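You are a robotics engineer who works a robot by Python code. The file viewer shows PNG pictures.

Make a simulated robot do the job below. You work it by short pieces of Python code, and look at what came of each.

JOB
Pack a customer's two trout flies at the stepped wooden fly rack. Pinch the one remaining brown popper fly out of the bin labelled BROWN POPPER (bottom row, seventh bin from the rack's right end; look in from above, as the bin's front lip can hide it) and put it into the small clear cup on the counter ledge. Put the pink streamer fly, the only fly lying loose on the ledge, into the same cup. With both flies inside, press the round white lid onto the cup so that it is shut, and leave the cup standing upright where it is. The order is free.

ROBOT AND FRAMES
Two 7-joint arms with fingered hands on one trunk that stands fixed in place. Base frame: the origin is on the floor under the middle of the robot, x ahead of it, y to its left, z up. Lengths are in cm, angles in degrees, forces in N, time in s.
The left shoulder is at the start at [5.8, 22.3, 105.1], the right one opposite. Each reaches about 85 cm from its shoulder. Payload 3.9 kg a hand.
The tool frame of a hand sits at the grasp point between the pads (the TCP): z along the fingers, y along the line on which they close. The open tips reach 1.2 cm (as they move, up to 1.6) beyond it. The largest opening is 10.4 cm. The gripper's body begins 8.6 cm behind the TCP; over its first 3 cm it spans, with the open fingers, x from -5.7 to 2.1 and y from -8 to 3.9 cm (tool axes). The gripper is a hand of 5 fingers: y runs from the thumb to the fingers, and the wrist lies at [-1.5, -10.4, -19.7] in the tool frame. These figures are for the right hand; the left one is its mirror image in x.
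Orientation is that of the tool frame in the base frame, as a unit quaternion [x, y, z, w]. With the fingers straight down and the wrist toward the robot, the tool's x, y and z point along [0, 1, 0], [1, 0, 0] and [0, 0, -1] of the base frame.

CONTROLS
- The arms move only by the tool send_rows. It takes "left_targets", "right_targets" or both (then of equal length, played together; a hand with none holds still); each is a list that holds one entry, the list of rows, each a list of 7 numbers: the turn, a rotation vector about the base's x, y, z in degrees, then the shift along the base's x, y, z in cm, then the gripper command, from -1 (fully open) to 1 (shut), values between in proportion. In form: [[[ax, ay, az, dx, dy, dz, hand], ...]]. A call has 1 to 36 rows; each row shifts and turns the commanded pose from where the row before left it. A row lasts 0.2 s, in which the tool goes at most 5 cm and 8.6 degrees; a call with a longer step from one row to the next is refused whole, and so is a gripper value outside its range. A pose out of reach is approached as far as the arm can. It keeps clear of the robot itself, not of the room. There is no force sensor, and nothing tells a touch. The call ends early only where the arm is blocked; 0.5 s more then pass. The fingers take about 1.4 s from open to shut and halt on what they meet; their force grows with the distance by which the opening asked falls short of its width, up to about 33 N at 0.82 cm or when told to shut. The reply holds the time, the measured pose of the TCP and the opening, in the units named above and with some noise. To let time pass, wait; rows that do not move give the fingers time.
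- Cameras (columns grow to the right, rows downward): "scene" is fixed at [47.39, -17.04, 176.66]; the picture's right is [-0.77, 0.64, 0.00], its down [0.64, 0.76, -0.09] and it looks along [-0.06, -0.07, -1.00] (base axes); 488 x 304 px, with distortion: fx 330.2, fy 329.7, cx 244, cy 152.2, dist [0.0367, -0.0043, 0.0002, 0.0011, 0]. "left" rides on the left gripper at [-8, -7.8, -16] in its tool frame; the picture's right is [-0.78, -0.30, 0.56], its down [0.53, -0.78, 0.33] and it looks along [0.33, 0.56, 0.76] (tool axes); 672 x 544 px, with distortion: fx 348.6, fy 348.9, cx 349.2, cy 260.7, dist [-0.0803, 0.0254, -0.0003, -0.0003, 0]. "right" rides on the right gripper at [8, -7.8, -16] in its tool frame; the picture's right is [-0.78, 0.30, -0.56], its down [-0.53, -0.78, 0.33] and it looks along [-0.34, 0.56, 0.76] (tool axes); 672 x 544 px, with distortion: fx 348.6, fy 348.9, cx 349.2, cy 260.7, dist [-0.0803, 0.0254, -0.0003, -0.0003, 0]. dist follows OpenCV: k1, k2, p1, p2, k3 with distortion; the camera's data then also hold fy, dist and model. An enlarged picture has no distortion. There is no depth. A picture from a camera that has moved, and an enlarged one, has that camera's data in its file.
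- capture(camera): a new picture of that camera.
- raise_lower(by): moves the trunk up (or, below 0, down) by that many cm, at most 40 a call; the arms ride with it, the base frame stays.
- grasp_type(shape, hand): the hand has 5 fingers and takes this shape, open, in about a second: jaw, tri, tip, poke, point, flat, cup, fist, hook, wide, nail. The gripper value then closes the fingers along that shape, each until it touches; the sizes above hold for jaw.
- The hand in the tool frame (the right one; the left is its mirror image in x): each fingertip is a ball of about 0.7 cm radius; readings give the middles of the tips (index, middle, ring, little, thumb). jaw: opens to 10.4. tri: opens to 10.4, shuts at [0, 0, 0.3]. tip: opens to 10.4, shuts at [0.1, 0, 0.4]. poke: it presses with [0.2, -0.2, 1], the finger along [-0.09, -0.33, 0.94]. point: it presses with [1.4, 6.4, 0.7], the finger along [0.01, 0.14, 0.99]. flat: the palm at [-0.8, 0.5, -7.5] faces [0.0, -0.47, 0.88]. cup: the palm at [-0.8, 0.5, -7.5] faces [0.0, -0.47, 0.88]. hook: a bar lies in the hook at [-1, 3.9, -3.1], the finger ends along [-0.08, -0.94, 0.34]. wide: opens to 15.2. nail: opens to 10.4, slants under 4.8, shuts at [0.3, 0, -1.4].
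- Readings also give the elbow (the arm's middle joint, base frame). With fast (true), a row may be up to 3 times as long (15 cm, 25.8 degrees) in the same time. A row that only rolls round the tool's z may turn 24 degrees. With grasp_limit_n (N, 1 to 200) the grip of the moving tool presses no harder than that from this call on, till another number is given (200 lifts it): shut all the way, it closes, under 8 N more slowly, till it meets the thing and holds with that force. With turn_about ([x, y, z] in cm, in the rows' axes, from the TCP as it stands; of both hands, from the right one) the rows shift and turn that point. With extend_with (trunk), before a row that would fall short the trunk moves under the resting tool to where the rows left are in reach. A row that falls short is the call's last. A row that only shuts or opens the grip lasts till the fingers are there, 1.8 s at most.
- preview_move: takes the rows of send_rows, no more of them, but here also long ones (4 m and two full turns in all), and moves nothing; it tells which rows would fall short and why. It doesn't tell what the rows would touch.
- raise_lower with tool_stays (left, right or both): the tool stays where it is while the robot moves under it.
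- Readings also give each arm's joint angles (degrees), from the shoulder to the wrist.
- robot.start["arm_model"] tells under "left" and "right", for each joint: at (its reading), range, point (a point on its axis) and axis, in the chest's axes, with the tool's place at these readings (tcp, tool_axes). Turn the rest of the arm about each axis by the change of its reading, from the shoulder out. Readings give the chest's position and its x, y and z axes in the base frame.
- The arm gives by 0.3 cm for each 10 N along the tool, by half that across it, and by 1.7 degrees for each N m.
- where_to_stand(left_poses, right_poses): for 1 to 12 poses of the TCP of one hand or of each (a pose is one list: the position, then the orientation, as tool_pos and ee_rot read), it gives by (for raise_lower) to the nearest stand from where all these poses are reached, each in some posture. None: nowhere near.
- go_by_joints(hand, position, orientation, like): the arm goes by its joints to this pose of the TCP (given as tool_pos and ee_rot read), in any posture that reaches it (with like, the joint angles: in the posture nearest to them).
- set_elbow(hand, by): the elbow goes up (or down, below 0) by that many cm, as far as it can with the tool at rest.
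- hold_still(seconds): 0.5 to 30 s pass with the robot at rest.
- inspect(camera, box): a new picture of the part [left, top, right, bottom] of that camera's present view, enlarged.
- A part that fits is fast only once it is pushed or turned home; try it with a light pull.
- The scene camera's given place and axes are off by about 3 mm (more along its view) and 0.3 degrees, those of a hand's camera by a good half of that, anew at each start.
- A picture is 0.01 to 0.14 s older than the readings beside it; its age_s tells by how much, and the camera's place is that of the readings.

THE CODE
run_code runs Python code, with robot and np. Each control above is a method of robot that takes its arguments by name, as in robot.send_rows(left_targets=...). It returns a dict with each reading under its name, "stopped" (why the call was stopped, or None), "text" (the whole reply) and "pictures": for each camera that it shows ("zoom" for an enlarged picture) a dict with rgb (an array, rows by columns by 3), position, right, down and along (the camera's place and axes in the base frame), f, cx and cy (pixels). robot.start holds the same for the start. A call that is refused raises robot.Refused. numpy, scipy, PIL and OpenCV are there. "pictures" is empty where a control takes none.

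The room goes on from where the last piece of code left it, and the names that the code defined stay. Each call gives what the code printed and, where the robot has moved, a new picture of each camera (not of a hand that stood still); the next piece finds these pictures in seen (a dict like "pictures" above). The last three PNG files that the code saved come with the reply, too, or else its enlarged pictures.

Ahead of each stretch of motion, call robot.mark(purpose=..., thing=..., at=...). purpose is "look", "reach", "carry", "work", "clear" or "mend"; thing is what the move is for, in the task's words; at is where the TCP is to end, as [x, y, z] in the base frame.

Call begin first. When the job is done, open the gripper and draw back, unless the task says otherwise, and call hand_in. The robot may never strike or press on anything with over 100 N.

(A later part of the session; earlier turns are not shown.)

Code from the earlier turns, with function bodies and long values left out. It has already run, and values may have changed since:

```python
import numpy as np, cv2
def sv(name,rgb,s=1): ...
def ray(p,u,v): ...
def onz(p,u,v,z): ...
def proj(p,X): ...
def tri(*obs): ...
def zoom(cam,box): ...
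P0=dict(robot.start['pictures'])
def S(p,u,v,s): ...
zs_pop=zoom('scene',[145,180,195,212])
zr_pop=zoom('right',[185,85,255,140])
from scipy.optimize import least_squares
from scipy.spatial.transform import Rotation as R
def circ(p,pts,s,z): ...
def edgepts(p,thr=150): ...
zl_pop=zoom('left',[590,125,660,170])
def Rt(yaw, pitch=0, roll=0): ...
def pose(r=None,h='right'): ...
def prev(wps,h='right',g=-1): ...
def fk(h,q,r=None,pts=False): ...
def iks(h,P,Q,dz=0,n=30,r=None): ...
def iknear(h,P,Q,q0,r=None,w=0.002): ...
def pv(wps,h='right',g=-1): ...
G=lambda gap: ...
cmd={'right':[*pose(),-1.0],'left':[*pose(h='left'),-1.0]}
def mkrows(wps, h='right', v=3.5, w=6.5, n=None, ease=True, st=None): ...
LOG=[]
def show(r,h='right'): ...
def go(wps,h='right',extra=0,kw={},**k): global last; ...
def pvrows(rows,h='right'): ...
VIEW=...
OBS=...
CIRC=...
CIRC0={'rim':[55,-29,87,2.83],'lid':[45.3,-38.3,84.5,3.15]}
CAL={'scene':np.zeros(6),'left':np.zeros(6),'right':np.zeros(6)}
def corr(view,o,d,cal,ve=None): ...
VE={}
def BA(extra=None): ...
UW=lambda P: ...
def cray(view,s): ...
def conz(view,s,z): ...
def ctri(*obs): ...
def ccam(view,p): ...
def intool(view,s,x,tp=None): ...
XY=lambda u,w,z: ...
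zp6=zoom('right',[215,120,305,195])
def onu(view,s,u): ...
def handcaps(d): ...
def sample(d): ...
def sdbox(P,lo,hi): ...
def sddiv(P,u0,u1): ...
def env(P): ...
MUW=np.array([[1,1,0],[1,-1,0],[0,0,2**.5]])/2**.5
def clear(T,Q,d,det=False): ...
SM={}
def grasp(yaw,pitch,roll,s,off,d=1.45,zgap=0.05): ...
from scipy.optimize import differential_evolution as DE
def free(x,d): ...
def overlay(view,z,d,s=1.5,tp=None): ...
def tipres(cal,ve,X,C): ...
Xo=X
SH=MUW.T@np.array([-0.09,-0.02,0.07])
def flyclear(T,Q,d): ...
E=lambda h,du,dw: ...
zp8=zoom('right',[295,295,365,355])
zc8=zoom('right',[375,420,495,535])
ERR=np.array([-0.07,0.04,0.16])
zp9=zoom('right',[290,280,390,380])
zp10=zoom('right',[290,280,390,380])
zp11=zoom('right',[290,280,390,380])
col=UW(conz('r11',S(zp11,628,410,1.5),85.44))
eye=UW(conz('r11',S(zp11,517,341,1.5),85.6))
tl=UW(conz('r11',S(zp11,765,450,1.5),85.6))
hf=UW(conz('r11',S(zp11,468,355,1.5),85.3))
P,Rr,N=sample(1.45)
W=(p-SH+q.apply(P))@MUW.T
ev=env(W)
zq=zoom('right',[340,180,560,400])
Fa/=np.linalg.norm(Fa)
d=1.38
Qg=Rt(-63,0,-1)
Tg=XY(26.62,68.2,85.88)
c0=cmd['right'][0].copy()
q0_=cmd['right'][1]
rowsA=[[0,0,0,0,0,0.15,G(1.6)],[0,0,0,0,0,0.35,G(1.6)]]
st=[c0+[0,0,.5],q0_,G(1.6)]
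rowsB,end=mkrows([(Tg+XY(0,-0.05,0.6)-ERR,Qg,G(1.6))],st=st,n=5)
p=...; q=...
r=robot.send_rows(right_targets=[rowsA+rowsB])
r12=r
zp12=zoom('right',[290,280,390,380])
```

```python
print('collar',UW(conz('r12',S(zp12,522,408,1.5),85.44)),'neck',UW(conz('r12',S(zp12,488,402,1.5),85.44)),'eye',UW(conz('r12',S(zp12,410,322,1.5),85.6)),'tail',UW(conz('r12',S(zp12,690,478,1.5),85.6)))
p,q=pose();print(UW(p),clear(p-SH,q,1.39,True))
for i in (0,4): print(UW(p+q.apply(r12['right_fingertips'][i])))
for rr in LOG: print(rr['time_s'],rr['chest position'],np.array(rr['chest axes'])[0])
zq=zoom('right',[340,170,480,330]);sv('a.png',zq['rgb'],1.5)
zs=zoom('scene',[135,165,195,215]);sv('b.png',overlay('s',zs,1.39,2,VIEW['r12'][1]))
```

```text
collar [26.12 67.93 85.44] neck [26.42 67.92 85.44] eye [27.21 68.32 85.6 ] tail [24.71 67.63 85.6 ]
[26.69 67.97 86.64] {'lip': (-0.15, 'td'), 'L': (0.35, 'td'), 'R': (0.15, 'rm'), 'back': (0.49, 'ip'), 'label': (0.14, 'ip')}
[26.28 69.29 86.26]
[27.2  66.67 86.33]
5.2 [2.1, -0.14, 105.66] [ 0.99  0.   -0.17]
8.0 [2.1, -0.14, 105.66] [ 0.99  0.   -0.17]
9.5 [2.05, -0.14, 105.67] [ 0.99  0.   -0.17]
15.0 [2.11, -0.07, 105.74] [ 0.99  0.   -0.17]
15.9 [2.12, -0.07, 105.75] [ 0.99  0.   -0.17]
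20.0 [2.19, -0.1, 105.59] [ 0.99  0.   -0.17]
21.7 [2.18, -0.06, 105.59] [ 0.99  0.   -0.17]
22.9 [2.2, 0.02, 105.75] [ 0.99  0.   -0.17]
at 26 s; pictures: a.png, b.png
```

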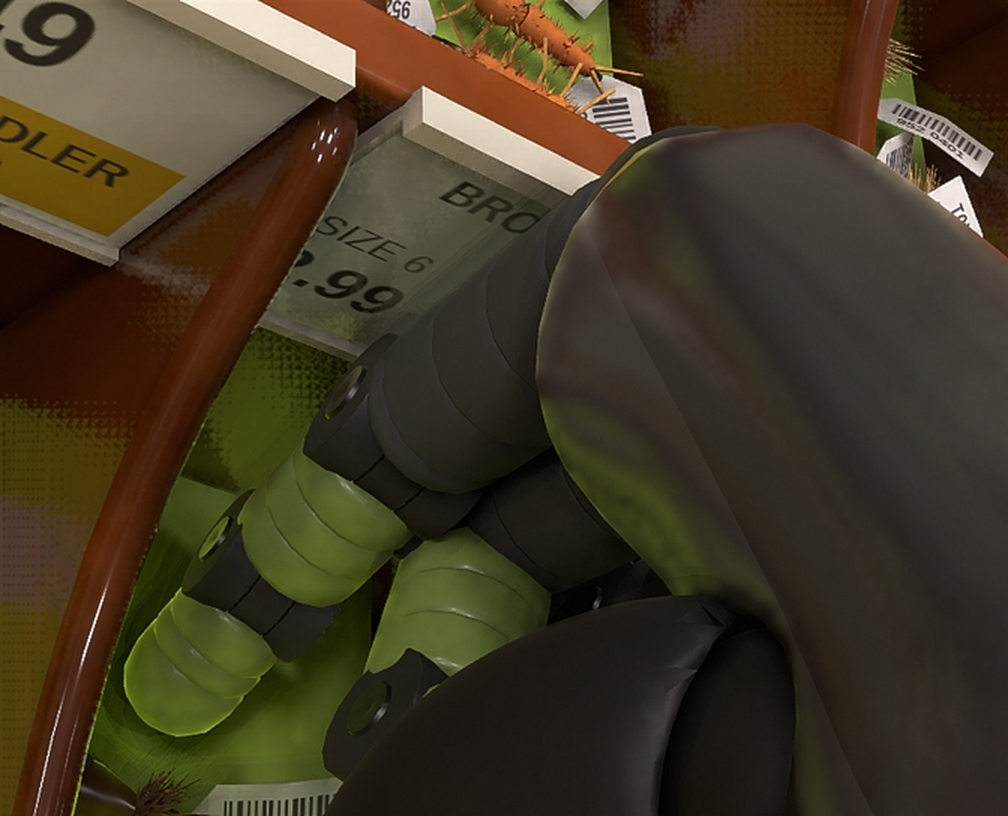

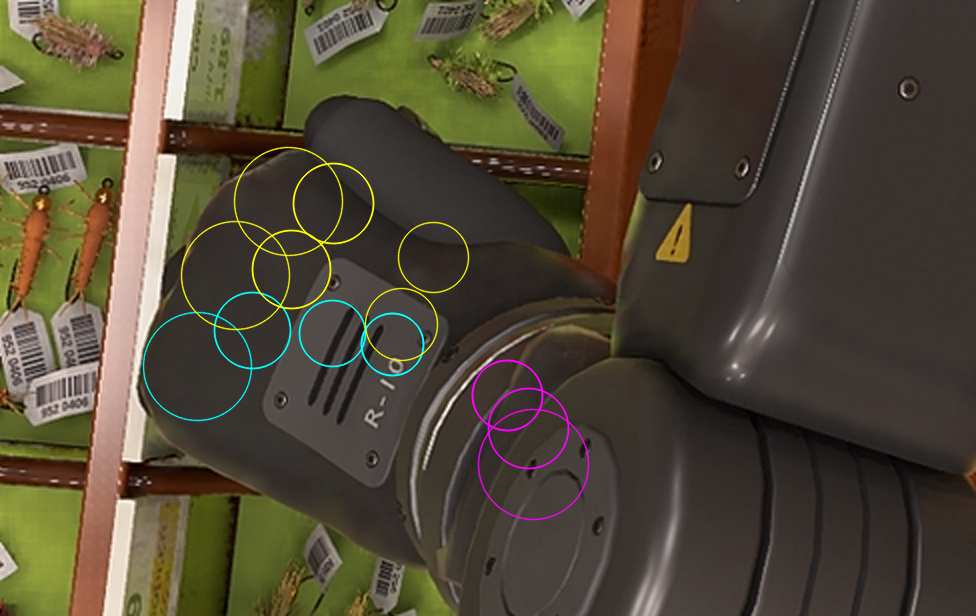

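```python
Fc=np.array([26.2,67.96,85.29])-MUW@SH;Fa=np.array([1,0.15,-.1]);Fa/=np.linalg.norm(Fa)
Qg=Rt(-59,0.5,-4);Tg=XY(26.42,68.15,85.9)
print(clear(Tg-SH,Qg,1.38,True),flyclear(Tg-SH,Qg,1.38))
ERR=np.array([-0.1,0.12,0.22])
robot.mark(purpose='reach',thing='brown popper fly',at=list(map(float,Tg)))
r=go([(Tg+XY(0.05,-0.05,0.45)-ERR,Qg,None),(Tg-ERR,Qg,None)],n=6)
r13=r;VIEW['r13']=('right',pose(r13));p,q=pose();print(UW(p-Tg),clear(p-SH,q,1.39,True))
for i in (0,4): print(UW(p+q.apply(r['right_fingertips'][i])))
zp13=zoom('right',[290,280,390,380]);sv('b.png',zp13['rgb'],1.5)
```

```text
{'lip': (-0.3, 'tp'), 'L': (0.52, 'tp'), 'R': (-0.04, 'rm'), 'back': (0.18, 'ip'), 'label': (-0.17, 'ip')} [0.11 0.31]
t 27.5 stopped None pos [ 67.18 -29.33  86.25] err [0.21 0.3  0.57] [-0.36  0.04 -0.01] gap 1.55
 tips [[0.14, 1.39, 0.37], [-0.96, -0.36, -4.8], [-2.55, -0.66, -5.61], [-3.58, -0.82, -6.26], [0.06, -1.61, 0.26]] q [93.2, 27.7, -75.3, 63.6, 42.2, -101.8, 85.4] elbow [35.34, -35.3, 102.69] chest [1.96, 0.09, 105.8]
[0.34 0.09 0.35] {'lip': (-0.1, 'td'), 'L': (0.26, 'tp'), 'R': (0.32, 'rm'), 'back': (0.11, 'ip'), 'label': (-0.24, 'ip')}
[26.54 69.62 85.87]
[27.19 66.69 85.99]
at 27 s; pictures: scene, right, b.png
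```

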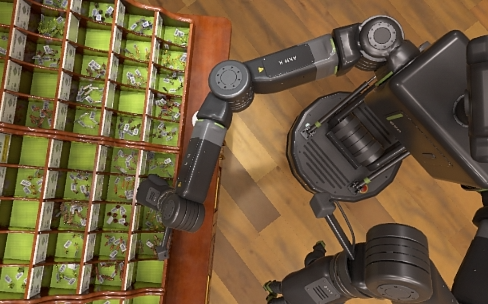

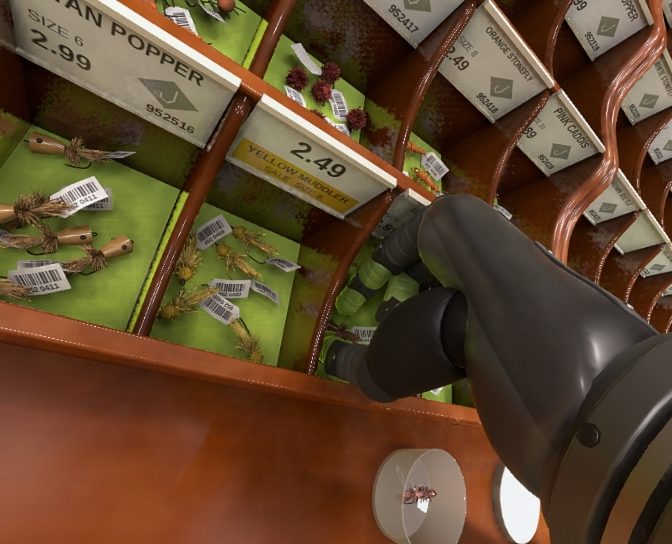

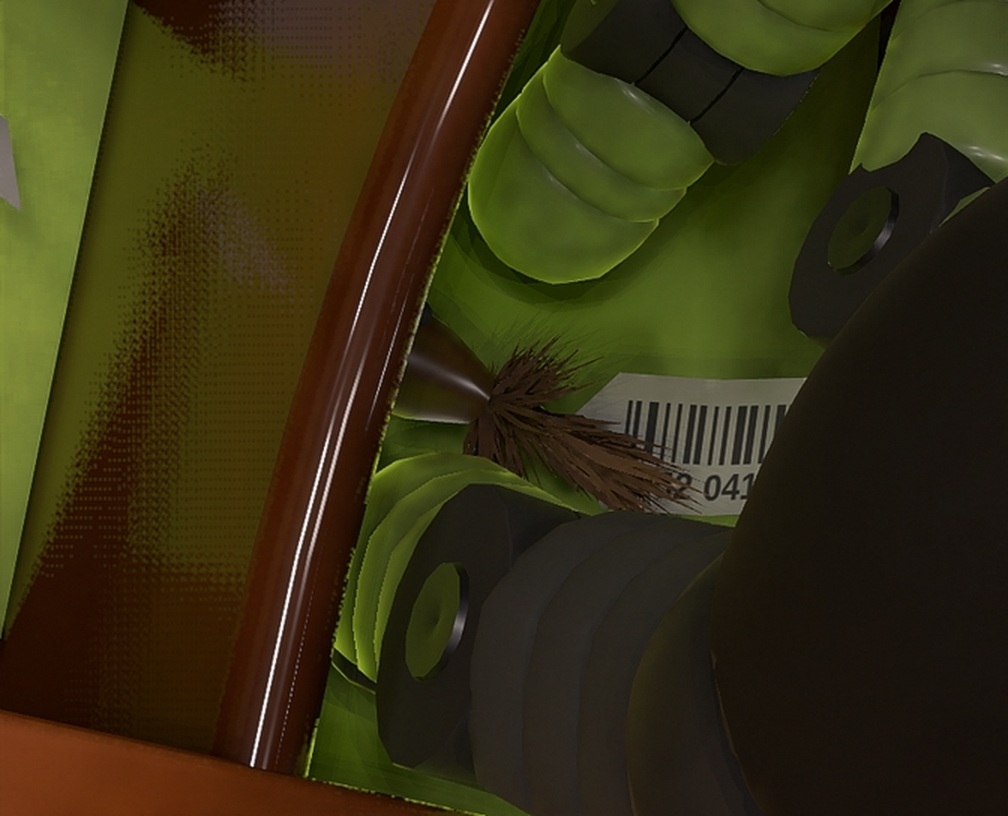

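```python
dlt=XY(0.1,0,0.22)
r=robot.send_rows(right_targets=[[[0,0,0,*map(float,dlt),G(1.6)],[0,0,0,0,0,0,1.0]]],grasp_limit_n=6);last=r;cmd['right'][2]=1.0;cmd['right'][0]=cmd['right'][0]+dlt;show(r)
r14=r;VIEW['r14']=('right',pose(r14));p,q=pose();print(UW(p))
for i in (0,4): print(UW(p+q.apply(r['right_fingertips'][i])))
zp14=zoom('right',[290,280,390,380]);sv('b.png',zp14['rgb'],1.5)
```

```text
t 28.4 stopped None pos [ 66.98 -29.54  86.29] err [-0.06  0.02  0.39] [-0.44 -0.1  -0.12] gap 0.24
 tips [[0.06, 1.18, 0.5], [-0.97, -0.32, -4.67], [-2.55, -0.66, -5.61], [-3.58, -0.82, -6.26], [0.01, -1.12, 0.41]] q [93.3, 27.7, -75.2, 63.5, 42.1, -101.8, 85.5] elbow [35.34, -35.3, 102.69] chest [1.95, 0.05, 105.8]
[26.47 68.25 86.29]
[26.21 69.4  85.79]
[26.73 67.16 85.88]
at 28 s; pictures: scene, right, b.png
```

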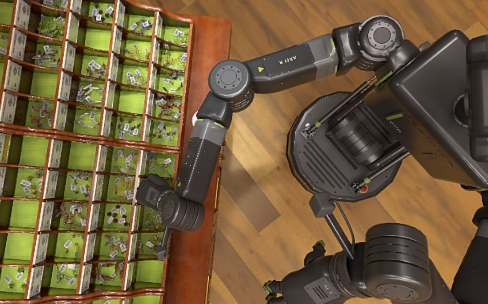

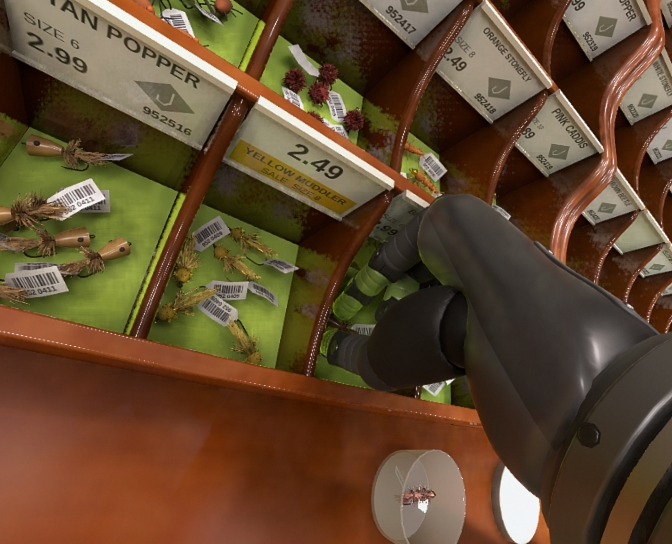

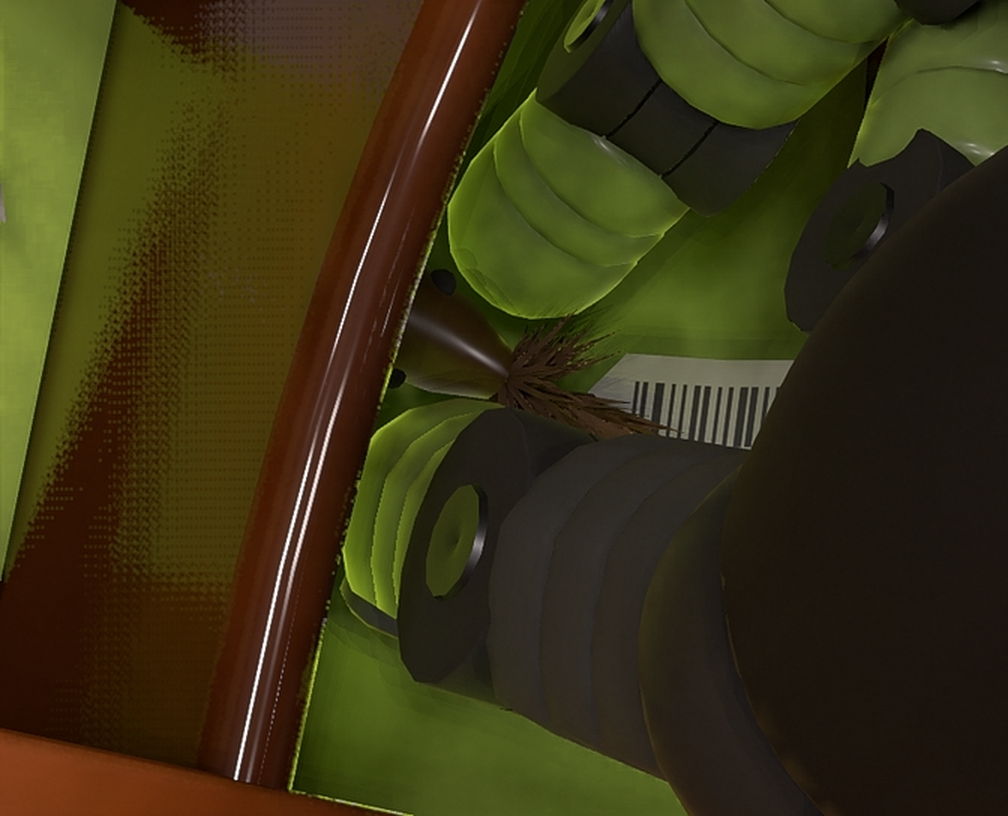

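```python
steps=[(0,0,.15),(0,0,.2),(0,-.05,.35),(0,-.1,.5),(0,-.12,.6),(0,-.1,.6)]
tot=XY(*np.sum(steps,0))
robot.mark(purpose='carry',thing='brown popper fly',at=list(map(float,cmd['right'][0]+tot)))
r=robot.send_rows(right_targets=[[[0,0,0,*map(float,XY(*s)),1.0] for s in steps]]);last=r;cmd['right'][0]=cmd['right'][0]+tot;show(r)
r15=r;VIEW['r15']=('right',pose(r15));p,q=pose();print(UW(p))
zp15=zoom('right',[290,280,390,380]);sv('b.png',zp15['rgb'],1.5)
```

```text
t 30.2 stopped None pos [ 66.75 -29.11  88.55] err [-0.03  0.19  0.25] [-0.06  0.25 -0.14] gap 0.0
 tips [[0.11, 0.81, 0.47], [-0.87, -0.36, -5.08], [-2.52, -0.68, -5.92], [-3.68, -0.78, -6.53], [-0.02, -0.71, 0.28]] q [95.0, 27.7, -74.1, 64.4, 42.7, -104.4, 84.6] elbow [35.45, -35.74, 103.3] chest [1.99, -0.14, 105.82]
[26.62 67.78 88.55]
at 30 s; pictures: scene, right, b.png
```

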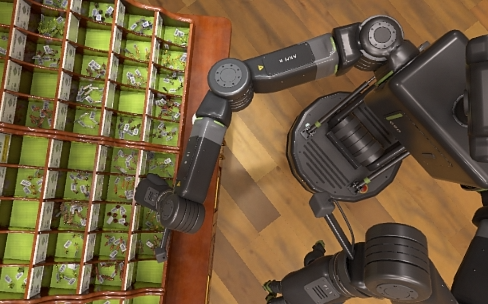

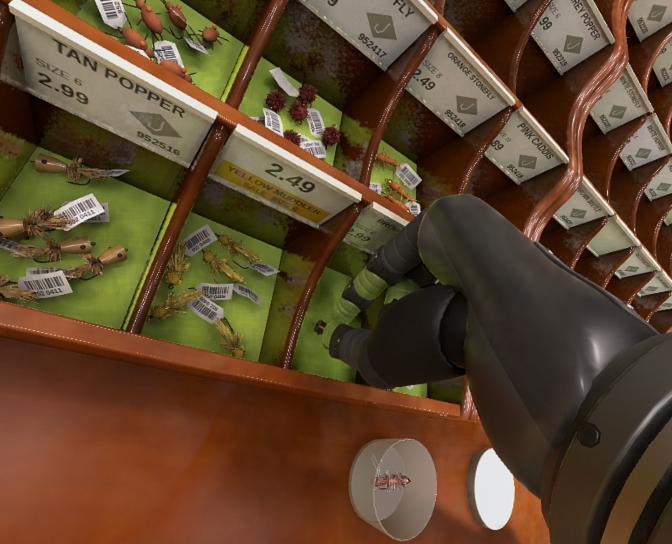

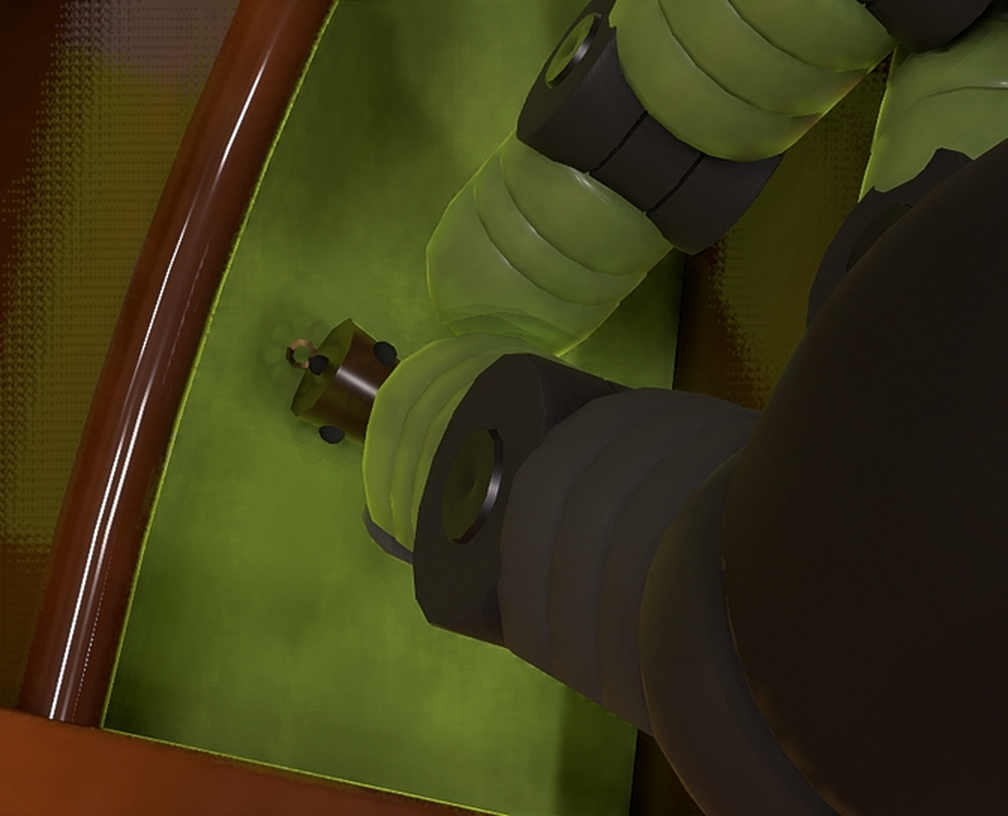

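```python
rim8=[(537,62),(588,68),(637,90),(684,123),(724,171),(758,229),(783,297),(797,370),(801,445),(796,520),(779,591),(750,655),(711,710),(663,748),(609,768),(551,769),(493,752),(438,713),(390,660),(352,590),(326,510),(314,427),(315,345),(328,268),(355,200),(391,141),(436,99),(484,73)]
CIRC['rim'].append(('r8',zc8,rim8,1.5))
OBS['brTL'].append(('r12',S(zq,424,87,1.5)));OBS['yelTR'].append(('r12',S(zq,355,51,1.5)))
OBS['peye1'].append(('r8',S(zp8,258,301,1.5)));OBS['ptagA'].append(('r8',S(zp8,894,620,1.5)))
import inspect as _i
def BA(extra=None,sa=0.35):
    names=list(OBS);used={v for k in OBS for v,_ in OBS[k]}|{c[0] for k in CIRC for c in CIRC[k]};vs=[v for v in VIEW if v!='s' and v in used];cn=list(CIRC)
    RAYS={k:[(v,)+ray(*s) for v,s in OBS[k]] for k in names}
    CR={k:[(v,np.array(p['position'],float),np.array([ray(*S(p,a,b,s))[1] for a,b in pts])) for v,p,pts,s in CIRC[k]] for k in cn}
    X0=np.concatenate([tri(*[s for v,s in OBS[k]])[0] for k in names])
    x0=np.r_[np.zeros(18+6*len(vs)),X0,np.concatenate([CIRC0[k] for k in cn])]
    def un(x):
        cal={'scene':x[:6],'left':x[6:12],'right':x[12:18]};ve={v:x[18+6*i:24+6*i] for i,v in enumerate(vs)}
        o=18+6*len(vs);X={k:x[o+3*i:o+3*i+3] for i,k in enumerate(names)};o+=3*len(names)
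        return cal,ve,X,{k:x[o+4*i:o+4*i+4] for i,k in enumerate(cn)}
    def pri(e,al):
        al=np.array(al);a=e[:3]@al;return np.r_[(e[:3]-a*al)/.17,a/sa,e[3:]/.17]
    def f(x):
        cal,ve,X,C=un(x);res=[cal['scene']/[.3,.3,.6,.3,.3,.3],pri(cal['left'],[.33,.56,.76]),pri(cal['right'],[-.34,.56,.76])]+[ve[v]/[.04,.04,.04,.08,.08,.08] for v in vs]
        for k in names:
            for v,o,d in RAYS[k]:
                o,d=corr(v,o,d,cal,ve.get(v));e=X[k]-o;res.append((e-d*(e@d))/0.03)
        for k in cn:
            for v,o,d in CR[k]:
                o,d=corr(v,o,d,cal,ve.get(v));Y=o+d*((C[k][2]-o[2])/d[:,2:3]);res.append((np.linalg.norm(Y[:,:2]-C[k][:2],axis=1)-C[k][3])/0.04)
        res.append([(X[k][2]-X['brTL'][2])/0.03 for k in ['tanTL','tanTR','yelTL','yelTR','brTR']])
        if extra: res.append(extra(cal,ve,X,C))
        return np.concatenate(res)
    s=least_squares(f,x0,loss='soft_l1',f_scale=2,max_nfev=25);cal,ve,X,C=un(s.x);CAL.update(cal);VE.update(ve)
    sd=un(np.sqrt(np.diag(np.linalg.inv(s.jac.T@s.jac))))
    print('cost',s.cost,len(s.fun),cal)
    return X,C,sd
X,C,sd=BA(tipres);print(C,UW(X['binBL']),sd[2]['binBL'])
X,C,sd=BA(lambda cal,ve,X,C:np.r_[tipres(cal,ve,X,C),(X['binBL'][2]-85.1)/0.05]);print(C,UW(X['binBL']),sd[2]['binBL'])
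```

```text
cost 45.09769243439236 421 {'scene': array([ 0.35, -0.05,  0.07, -0.1 ,  0.  ,  0.24]), 'left': array([-0.04, -0.22, -0.28,  0.03,  0.07, -0.04]), 'right': array([ 0.  , -0.16, -0.04,  0.14,  0.1 , -0.09])}
{'rim': array([ 55.22, -29.01,  86.27,   2.85]), 'lid': array([ 45.24, -38.29,  84.23,   3.17])} [28.87 72.64 84.88] [0.06 0.07 0.12]
cost 46.59463431768661 422 {'scene': array([ 0.35, -0.01,  0.26, -0.08,  0.01,  0.24]), 'left': array([ 0.  , -0.26, -0.42, -0.  ,  0.08, -0.05]), 'right': array([ 0.05, -0.23, -0.18,  0.08,  0.11, -0.08])}
{'rim': array([ 55.22, -28.94,  86.41,   2.85]), 'lid': array([ 45.23, -38.23,  84.35,   3.17])} [28.91 72.57 85.06] [0.06 0.05 0.05]
at 30 s; pictures: none, as the robot has not moved
```

```python
for k in ['peye1','peye2','pneck','binBL','brTL','brTR','bead','tagB']: print(k,UW(X[k]),UW(X[k]-Xo[k]))
SH=MUW.T@np.array([-0.03,-0.15,0.33])
for z in (85.5,85.65,85.8):
    print(z,'e1',UW(conz('r15',S(zp15,385,353,1.5),z)),'e2',UW(conz('r15',S(zp15,332,434,1.5),z)),'front',UW(conz('r15',S(zp15,321,368,1.5),z)))
print('r14 e1',UW(conz('r14',S(zp14,443,281,1.5),85.85)),'e2',UW(conz('r14',S(zp14,397,378,1.5),85.5)),'neck',UW(conz('r14',S(zp14,510,372,1.5),85.72)))
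print('r13 neck',UW(conz('r13',S(zp13,492,398,1.5),85.72)),'r12',UW(conz('r12',S(zp12,488,402,1.5),85.72)))
print('r11 neck',UW(conz('r11',S(zp11,612,403,1.5),85.72)),'front',UW(conz('r11',S(zp11,468,355,1.5),85.6)))
for v in ('r9','r10','r12','r13','r14','r15'):
    p,q=VIEW[v][1];print(v,UW(p),clear(p-SH,q,1.42,True))
zp15b=zoom('right',[295,295,365,355]);sv('a.png',np.clip(zp15b['rgb'].astype(float)*1.6,0,255),1.5)
```

```text
peye1 [28.11 68.38 85.82] [-0.01 -0.12  0.28]
peye2 [28.42 67.82 85.45] [-0.03 -0.14  0.32]
pneck [27.54 67.67 85.69] [-0.03 -0.14  0.32]
binBL [28.91 72.57 85.06] [-0.03 -0.16  0.35]
brTL [28.81 72.58 93.15] [-0.03 -0.13  0.31]
brTR [22.56 72.62 93.15] [-0.04 -0.13  0.31]
bead [30.05 59.12 84.1 ] [-0.02 -0.14  0.32]
tagB [32.88 60.81 83.54] [-0.02 -0.14  0.32]
85.5 e1 [25.66 68.4  85.5 ] e2 [26.04 67.65 85.5 ] front [26.23 68.13 85.5 ]
85.65 e1 [25.76 68.35 85.65] e2 [26.13 67.61 85.65] front [26.31 68.08 85.65]
85.8 e1 [25.85 68.3  85.8 ] e2 [26.22 67.57 85.8 ] front [26.4  68.04 85.8 ]
r14 e1 [27.09 68.83 85.85] e2 [27.13 68.17 85.5 ] neck [26.34 68.39 85.72]
r13 neck [26.55 68.08 85.72] r12 [26.59 67.86 85.72]
r11 neck [26.58 67.87 85.72] front [27.65 68.07 85.6 ]
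r9 [27.45 67.9  86.5 ] {'lip': (-0.21, 'td'), 'L': (-0.03, 'td'), 'R': (-0.11, 'rp'), 'back': (0.33, 'ip'), 'label': (-0.02, 'ip')}
r10 [27.59 68.02 86.27] {'lip': (-0.16, 'td'), 'L': (-0.2, 'td'), 'R': (-0.05, 'rp'), 'back': (0.21, 'ip'), 'label': (-0.14, 'ip')}
r12 [26.69 67.97 86.64] {'lip': (-0.18, 'td'), 'L': (0.34, 'td'), 'R': (-0.05, 'rm'), 'back': (0.36, 'ip'), 'label': (0.01, 'ip')}
r13 [26.76 68.24 86.25] {'lip': (-0.1, 'tp'), 'L': (0.25, 'tp'), 'R': (0.26, 'rp'), 'back': (-0.02, 'ip'), 'label': (-0.37, 'ip')}
r14 [26.47 68.25 86.29] {'lip': (-0.08, 'tp'), 'L': (0.53, 'tp'), 'R': (-0.04, 'rm'), 'back': (-0.01, 'ip'), 'label': (-0.36, 'ip')}
r15 [26.62 67.78 88.55] {'lip': (0.55, 'td'), 'L': (1.06, 'td'), 'R': (1.16, 'rm'), 'back': (0.43, 'ip'), 'label': (0.08, 'ip')}
at 30 s; pictures: a.png
```

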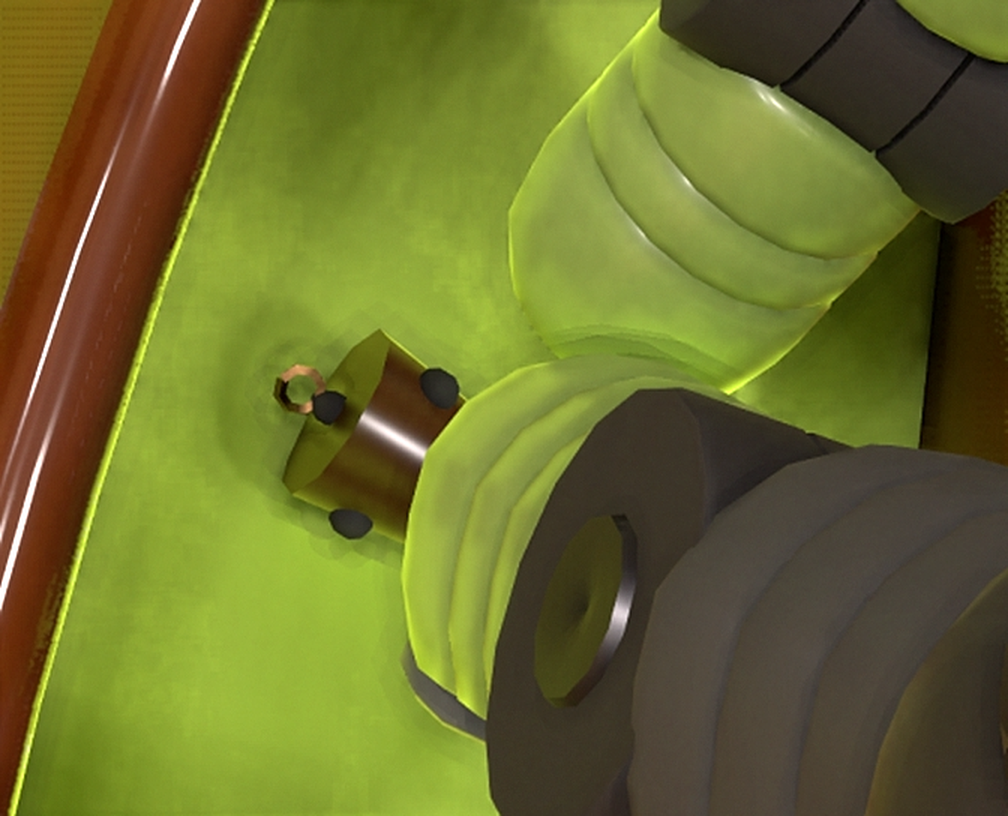

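```python
def ang(view,a,b):
    o,d1=cray(view,a);_,d2=cray(view,b);return np.arccos(d1@d2),o
H=(X['peye1']+X['peye2'])/2
for v,a,b in [('r6',S(zp6,276,243,1.5),S(zp6,398,190,1.5)),('s',S(zs_pop,276,385,2),S(zs_pop,318,421,2)),('l0',S(zl_pop,305,319,1.5),S(zl_pop,243,396,1.5)),('r0',S(zr_pop,527,345,1.5),S(zr_pop,437,292,1.5))]:
    an,o=ang(v,a,b);print(v,an*np.linalg.norm(H-o))
print('eyes',np.linalg.norm(X['peye1']-X['peye2']))
an,o=ang('r15',S(zp15b,381,331,1.5),S(zp15b,286,487,1.5));an2,_=ang('r15',S(zp15b,439,388,1.5),S(zp15b,351,523,1.5))
_,dd=cray('r15',S(zp15b,333,409,1.5))
for D in (19,19.5,20,20.5,21,21.5,22): print(D,an*D,an2*D,UW(o+dd*D),VIEW['r15'][1][1].inv().apply(o+dd*D-VIEW['r15'][1][0]))
zs=zoom('scene',[140,170,190,205]);sv('b.png',zs['rgb'],2)
zl=zoom('left',[560,100,672,190]);sv('a.png',zl['rgb'],1.2)
```

```text
r6 0.8211288276736645
s 0.7825397471273321
l0 0.7886754845920352
r0 0.8391694049708712
eyes 0.7367396457731782
19 0.7091119444704963 0.625144433323004 [27.89 67.29 88.3 ] [ 1.13 -0.79  0.18]
19.5 0.7277727851144566 0.6415956026209778 [27.64 67.41 87.88] [ 0.95 -0.6   0.61]
20 0.7464336257584171 0.6580467719189516 [27.39 67.54 87.47] [ 0.78 -0.41  1.03]
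20.5 0.7650944664023775 0.6744979412169254 [27.15 67.67 87.05] [ 0.6  -0.23  1.46]
21 0.783755307046338 0.6909491105148992 [26.9  67.8  86.63] [ 0.42 -0.04  1.89]
21.5 0.8024161476902985 0.7074002798128729 [26.65 67.92 86.22] [0.24 0.15 2.32]
22 0.8210769883342588 0.7238514491108468 [26.41 68.05 85.8 ] [0.07 0.34 2.75]
at 30 s; pictures: b.png, a.png
```

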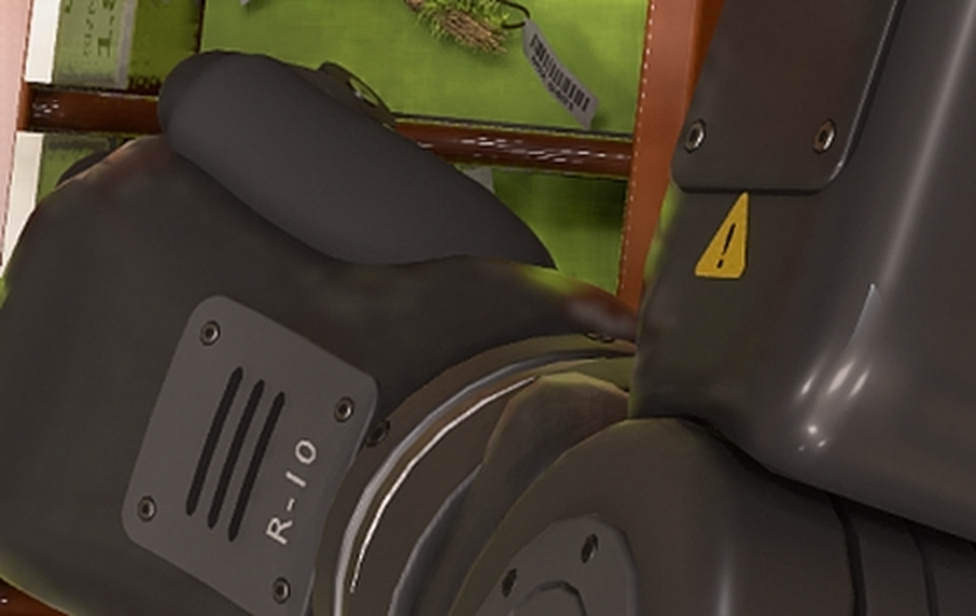

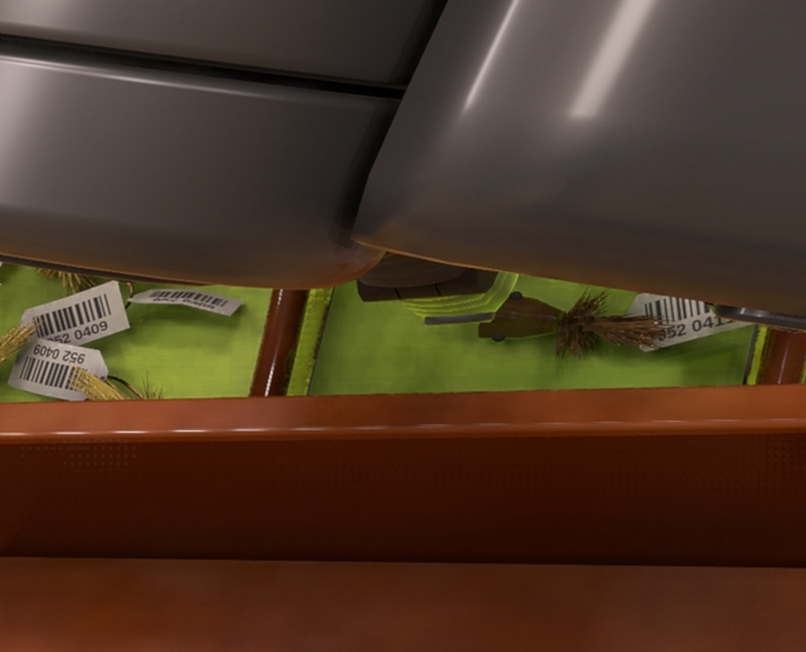

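```python
zl=zoom('left',[612,128,668,162]);sv('a.png',np.clip(zl['rgb'].astype(float)*1.4,0,255),1.5)
print(zl['position'],P0['left']['position'],zl['f'],zl['rgb'].shape)
```

```text
[ 42.6   -8.27 132.26] [ 42.62  -8.29 132.26] 3690.9 (544, 672, 3)
at 30 s; pictures: a.png
```

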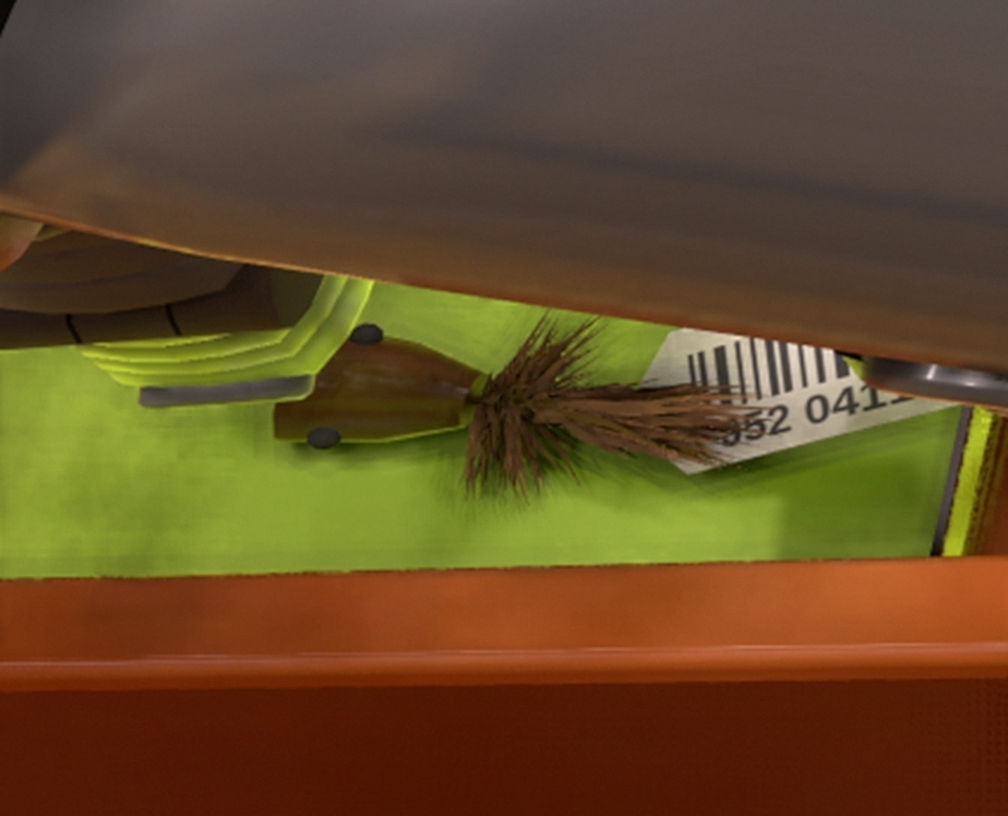

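```python
e1,ee=ctri(('l0',S(zl,366,334,1.5)),('r15',S(zp15b,439,388,1.5)));e2,ee2=ctri(('l0',S(zl,324,438,1.5)),('r15',S(zp15b,351,523,1.5)))
print(UW(e1),ee,UW(e2),ee2)
for n,a,z in (('neck',(472,400),85.7),('collar',(513,405),85.72),('tail',(750,422),85.9)): print(n,UW(conz('l0',S(zl,*a,1.5),z)))
print('orig tail',UW(ctri(('s',S(zs_pop,425,274,2)),('l0',S(zl_pop,525,470,1.5)),('r0',S(zr_pop,378,470,1.5)))[0]))
print('thumb nail corners at tool y=-1.1..-1.5')
p,q=VIEW['r15'][1]
for yy in (-0.9,-1.1,-1.3):
  out=[]
  for a in ((141,407),(312,395)):
    o,d_=cray('l0',S(zl,*a,1.5));o=q.inv().apply(o-p);d_=q.inv().apply(d_);out.append(o+d_*(yy-o[1])/d_[1])
  print(out)
print('nail in right cam',[intool('r15',S(zp15b,404,660,1.5),x) for x in (0.3,0.45,0.6)])
```

```text
[26.03 68.22 86.1 ] [0.01, 0.01] [26.15 67.61 85.69] [0.01, 0.01]
neck [25.33 67.9  85.7 ]
collar [25.09 67.83 85.72]
tail [23.74 67.49 85.9 ]
orig tail [26.39 66.7  85.94]
thumb nail corners at tool y=-1.1..-1.5
[array([ 0.47, -0.9 ,  1.43]), array([-0.59, -0.9 ,  1.08])]
[array([ 0.38, -1.1 ,  1.14]), array([-0.68, -1.1 ,  0.78])]
[array([ 0.29, -1.3 ,  0.84]), array([-0.76, -1.3 ,  0.49])]
nail in right cam [array([ 0.3 , -1.41,  0.53]), array([ 0.45, -1.54,  0.2 ]), array([ 0.6 , -1.67, -0.13])]
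at 30 s; pictures: none, as the robot has not moved
```

```python
FL=84.74
Fc=np.array([25.2,67.87,85.53])-MUW@SH;Fa=np.array([1,0.17,-.0]);Fa/=np.linalg.norm(Fa)
def clear2(T,Q,d):
    c=clear(T,Q,d,True);return min(c['lip'][0]+.12,c['L'][0],c['R'][0],c['back'][0],c['label'][0]+.2)
d=1.38
for yaw in (-50,-55,-60,-65):
    o=DE(lambda x:-clear2(*grasp(yaw,x[0],x[1],0,x[2],d,0.08),d)+0.02*abs(x[0])+0.003*abs(x[1]),[(-4,5),(-30,5),(-.1,.2)],seed=0,maxiter=30,popsize=10,tol=1e-3)
    T_,Q_=grasp(yaw,*o.x[:2],0,o.x[2],d,0.08)
    print(yaw,o.x,UW(T_+SH),clear(T_,Q_,d,True),flyclear(T_,Q_,d))
```

```text
-50 [  0.48 -14.86   0.2 ] [25.25 68.16 86.19] {'lip': (-0.26, 'tp'), 'L': (0.51, 'ip'), 'R': (-0.14, 'rm'), 'back': (0.05, 'ip'), 'label': (-0.3, 'ip')} [-0.01  0.44]
-55 [ -1.01 -17.68   0.16] [25.25 68.12 86.22] {'lip': (-0.26, 'tp'), 'L': (0.43, 'ip'), 'R': (-0.14, 'rm'), 'back': (0.01, 'ip'), 'label': (-0.34, 'ip')} [0.03 0.43]
-60 [ -2.99 -18.73   0.15] [25.24 68.1  86.27] {'lip': (-0.25, 'tp'), 'L': (0.58, 'ip'), 'R': (-0.13, 'rm'), 'back': (0.02, 'ip'), 'label': (-0.33, 'ip')} [0.04 0.44]
-65 [ -3.54 -17.66   0.05] [25.25 68.   86.29] {'lip': (-0.23, 'tp'), 'L': (0.68, 'tp'), 'R': (-0.11, 'rm'), 'back': (0.04, 'ip'), 'label': (-0.31, 'ip')} [0.12 0.33]
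at 30 s; pictures: none, as the robot has not moved
```

```python
Qg=Rt(-55,0,-18);Tg,_=grasp(-55,0,-18,0.03,0.15,1.38,0.08);Tg=Tg+SH;Tg[2]=86.42;print(UW(Tg))
ERR=np.array([-0.06,0.13,0.22])
wp=[(Tg+XY(0.35,-0.35,1.5)-ERR,Rt(-56,0,-15),G(1.6)),(Tg+XY(0.05,-0.1,0.55)-ERR,Qg,G(1.6)),(Tg-ERR,Qg,G(1.6))]
rows,end=mkrows(wp,v=0.5,w=3.5)
p=cmd['right'][0]+ERR;q=cmd['right'][1]
for rw in rows:
    p=p+rw[3:6];q=R.from_rotvec(np.radians(rw[:3]))*q;print(UW(p),round(rw[6],2),clear(p-SH,q,1.38,True),flyclear(p-SH,q,1.38))
t=pvrows(rows);print(t)
if t.startswith('every'):
    robot.mark(purpose='mend',thing='brown popper fly',at=list(map(float,Tg)))
    r=go(wp,v=0.5,w=3.5)
    r16=r;VIEW['r16']=('right',pose(r16));p,q=pose();print(UW(p-Tg),clear(p-SH,q,1.39,True))
    for i in (0,4): print(UW(p+q.apply(r['right_fingertips'][i])))
    zp16=zoom('right',[290,280,390,380]);sv('b.png',np.clip(zp16['rgb']*1.3,0,255),1.5)
    zl16=zoom('left',[600,125,670,165]);sv('a.png',np.clip(zl16['rgb']*1.4,0,255),1.2)
```

```text
[25.28 68.12 86.42]
[26.41 67.77 88.5 ] 0.94 {'lip': (0.54, 'td'), 'L': (1.26, 'td'), 'R': (1.13, 'rm'), 'back': (0.45, 'ip'), 'label': (0.1, 'ip')} [2.   1.68]
[26.14 67.71 88.4 ] 0.83 {'lip': (0.44, 'td'), 'L': (1.48, 'td'), 'R': (1.13, 'rm'), 'back': (0.46, 'ip'), 'label': (0.11, 'ip')} [1.9  1.59]
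[25.85 67.7  88.19] 0.73 {'lip': (0.31, 'td'), 'L': (1.42, 'ip'), 'R': (1.03, 'rm'), 'back': (0.43, 'ip'), 'label': (0.08, 'ip')} [1.71 1.41]
[25.64 67.76 87.93] 0.69 {'lip': (0.23, 'td'), 'L': (1.22, 'ip'), 'R': (0.83, 'rm'), 'back': (0.33, 'ip'), 'label': (-0.03, 'ip')} [1.44 1.22]
[25.47 67.89 87.53] 0.69 {'lip': (0.14, 'td'), 'L': (0.92, 'ip'), 'R': (0.49, 'rm'), 'back': (0.17, 'ip'), 'label': (-0.19, 'ip')} [1.03 0.96]
[25.34 68.01 87.01] 0.69 {'lip': (-0.03, 'td'), 'L': (0.63, 'ip'), 'R': (0.14, 'rm'), 'back': (0.01, 'ip'), 'label': (-0.34, 'ip')} [0.56 0.68]
[25.29 68.08 86.62] 0.69 {'lip': (-0.11, 'td'), 'L': (0.48, 'ip'), 'R': (-0.06, 'rm'), 'back': (-0.06, 'ip'), 'label': (-0.42, 'ip')} [0.26 0.53]
[25.28 68.12 86.42] 0.69 {'lip': (-0.17, 'tp'), 'L': (0.38, 'ip'), 'R': (-0.1, 'rm'), 'back': (-0.12, 'ip'), 'label': (-0.47, 'ip')} [0.13 0.48]
every row is in reach
t 32.3 stopped None pos [ 65.91 -30.17  86.65] err [-0.19  0.25  0.45] [-0.17 -0.57  0.04] gap 1.5
 tips [[0.1, 1.5, 0.38], [-0.94, -0.34, -4.67], [-2.44, -0.66, -5.52], [-3.59, -0.89, -6.12], [-0.04, -1.46, 0.34]] q [95.5, 22.3, -79.2, 54.5, 41.2, -106.0, 72.8] elbow [36.75, -33.07, 103.48] chest [1.99, -0.15, 105.71]
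[-0.01 -0.18  0.23] {'lip': (-0.28, 'td'), 'L': (0.64, 'ip'), 'R': (-0.02, 'rm'), 'back': (0.14, 'ip'), 'label': (-0.21, 'ip')}
[24.99 69.42 86.27]
[25.39 66.48 86.33]
at 32 s; pictures: scene, right, b.png, a.png
```

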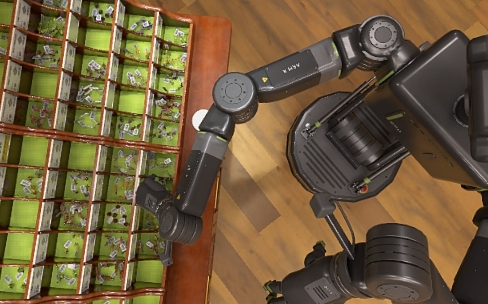

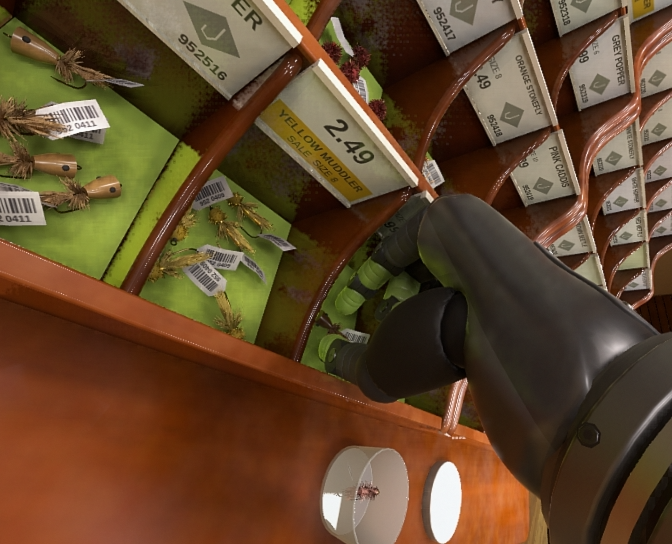

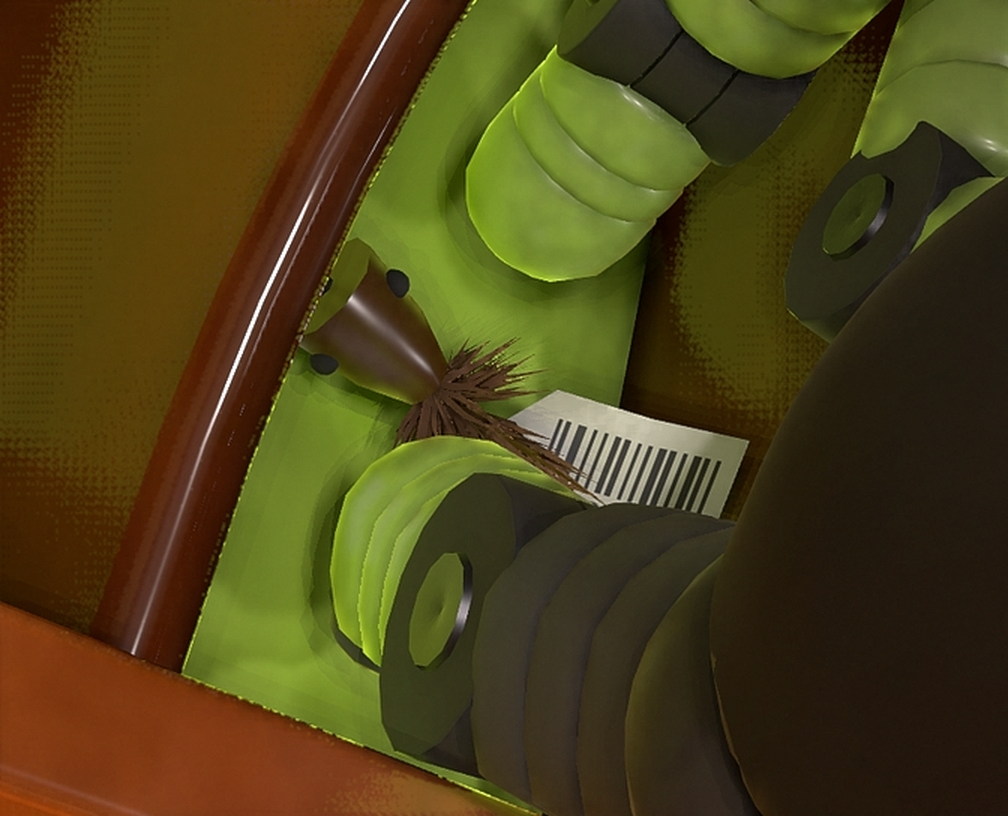

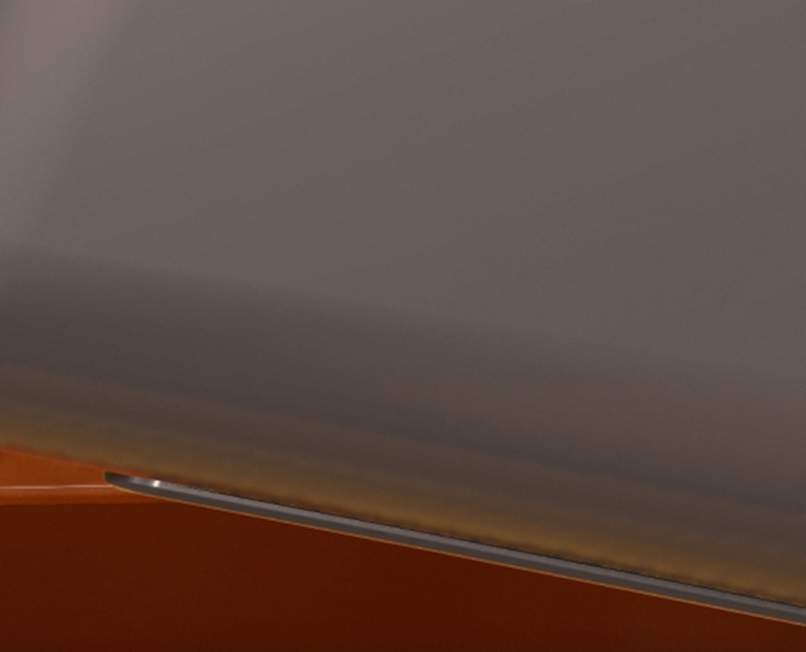

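```python
print('neck',UW(conz('r16',S(zp16,438,385,1.5),85.75)),'e1',UW(conz('r16',S(zp16,398,283,1.5),85.9)),'e2',UW(conz('r16',S(zp16,323,364,1.5),85.55)))
print('tri e1',UW(ctri(('l0',S(zl,366,334,1.5)),('r16',S(zp16,398,283,1.5)))[0]),'e2',UW(ctri(('l0',S(zl,324,438,1.5)),('r16',S(zp16,323,364,1.5)))[0]),'neck',UW(ctri(('l0',S(zl,472,400,1.5)),('r16',S(zp16,438,385,1.5)))[0]))
def clear3(T,Q,d):
    P,Rr,N=SM.setdefault(d,sample(d));W=(T+Q.apply(P))@MUW.T;c={k:(v-Rr).min() for k,v in env(W).items()}
    return min(c['lip']+.28,c['L'],c['R']-.03,c['back']+.02,c['label']+.33)
d=1.35
for s in (0.05,0.3):
  for yaw in (-48,-52,-56,-60):
    o=DE(lambda x:-clear3(*grasp(yaw,x[0],x[1],s,x[2],d,0.1),d)+0.02*abs(x[0]),[(-4,5),(-32,-10),(-.1,.2)],seed=0,maxiter=25,popsize=10,tol=1e-3)
    T_,Q_=grasp(yaw,*o.x[:2],s,o.x[2],d,0.1)
    print(s,yaw,o.x,round(clear3(T_,Q_,d),2),UW(T_+SH),clear(T_,Q_,d,True))
zs=zoom('scene',[135,165,195,215]);sv('b.png',overlay('s',zs,1.39,2,VIEW['r16'][1]))
```

```text
neck [25.28 67.86 85.75] e1 [26.04 68.32 85.9 ] e2 [26.23 67.68 85.55]
tri e1 [26.03 68.34 85.91] e2 [26.15 67.73 85.49] neck [25.33 67.84 85.79]
0.05 -48 [  0.99 -15.63   0.2 ] 0.04 [25.32 68.17 86.19] {'lip': (-0.24, 'tp'), 'L': (0.28, 'ip'), 'R': (0.07, 'rm'), 'back': (0.06, 'ip'), 'label': (-0.29, 'ip')}
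0.05 -52 [ -0.71 -18.02   0.2 ] 0.03 [25.31 68.16 86.23] {'lip': (-0.25, 'tp'), 'L': (0.25, 'ip'), 'R': (0.07, 'rm'), 'back': (0.05, 'ip'), 'label': (-0.3, 'ip')}
0.05 -56 [ -2.45 -19.65   0.2 ] 0.02 [25.3  68.16 86.27] {'lip': (-0.26, 'tp'), 'L': (0.27, 'ip'), 'R': (0.05, 'rm'), 'back': (0.04, 'ip'), 'label': (-0.31, 'ip')}
0.05 -60 [ -3.96 -20.08   0.17] 0.03 [25.29 68.13 86.31] {'lip': (-0.25, 'tp'), 'L': (0.42, 'ip'), 'R': (0.06, 'rm'), 'back': (0.05, 'ip'), 'label': (-0.3, 'ip')}
0.3 -48 [  0.47 -12.67   0.2 ] 0.06 [25.55 68.2  86.21] {'lip': (-0.22, 'tp'), 'L': (0.42, 'ip'), 'R': (0.09, 'rm'), 'back': (0.07, 'im'), 'label': (-0.27, 'ip')}
0.3 -52 [ -0.84 -15.17   0.19] 0.06 [25.54 68.19 86.24] {'lip': (-0.22, 'tp'), 'L': (0.37, 'ip'), 'R': (0.09, 'rm'), 'back': (0.08, 'ip'), 'label': (-0.27, 'ip')}
0.3 -56 [ -2.51 -17.07   0.2 ] 0.06 [25.53 68.19 86.28] {'lip': (-0.22, 'tp'), 'L': (0.38, 'ip'), 'R': (0.09, 'rm'), 'back': (0.08, 'ip'), 'label': (-0.27, 'ip')}
0.3 -60 [ -3.99 -17.77   0.18] 0.07 [25.52 68.18 86.32] {'lip': (-0.21, 'tp'), 'L': (0.52, 'ip'), 'R': (0.1, 'rm'), 'back': (0.09, 'ip'), 'label': (-0.26, 'ip')}
at 32 s; pictures: b.png
```

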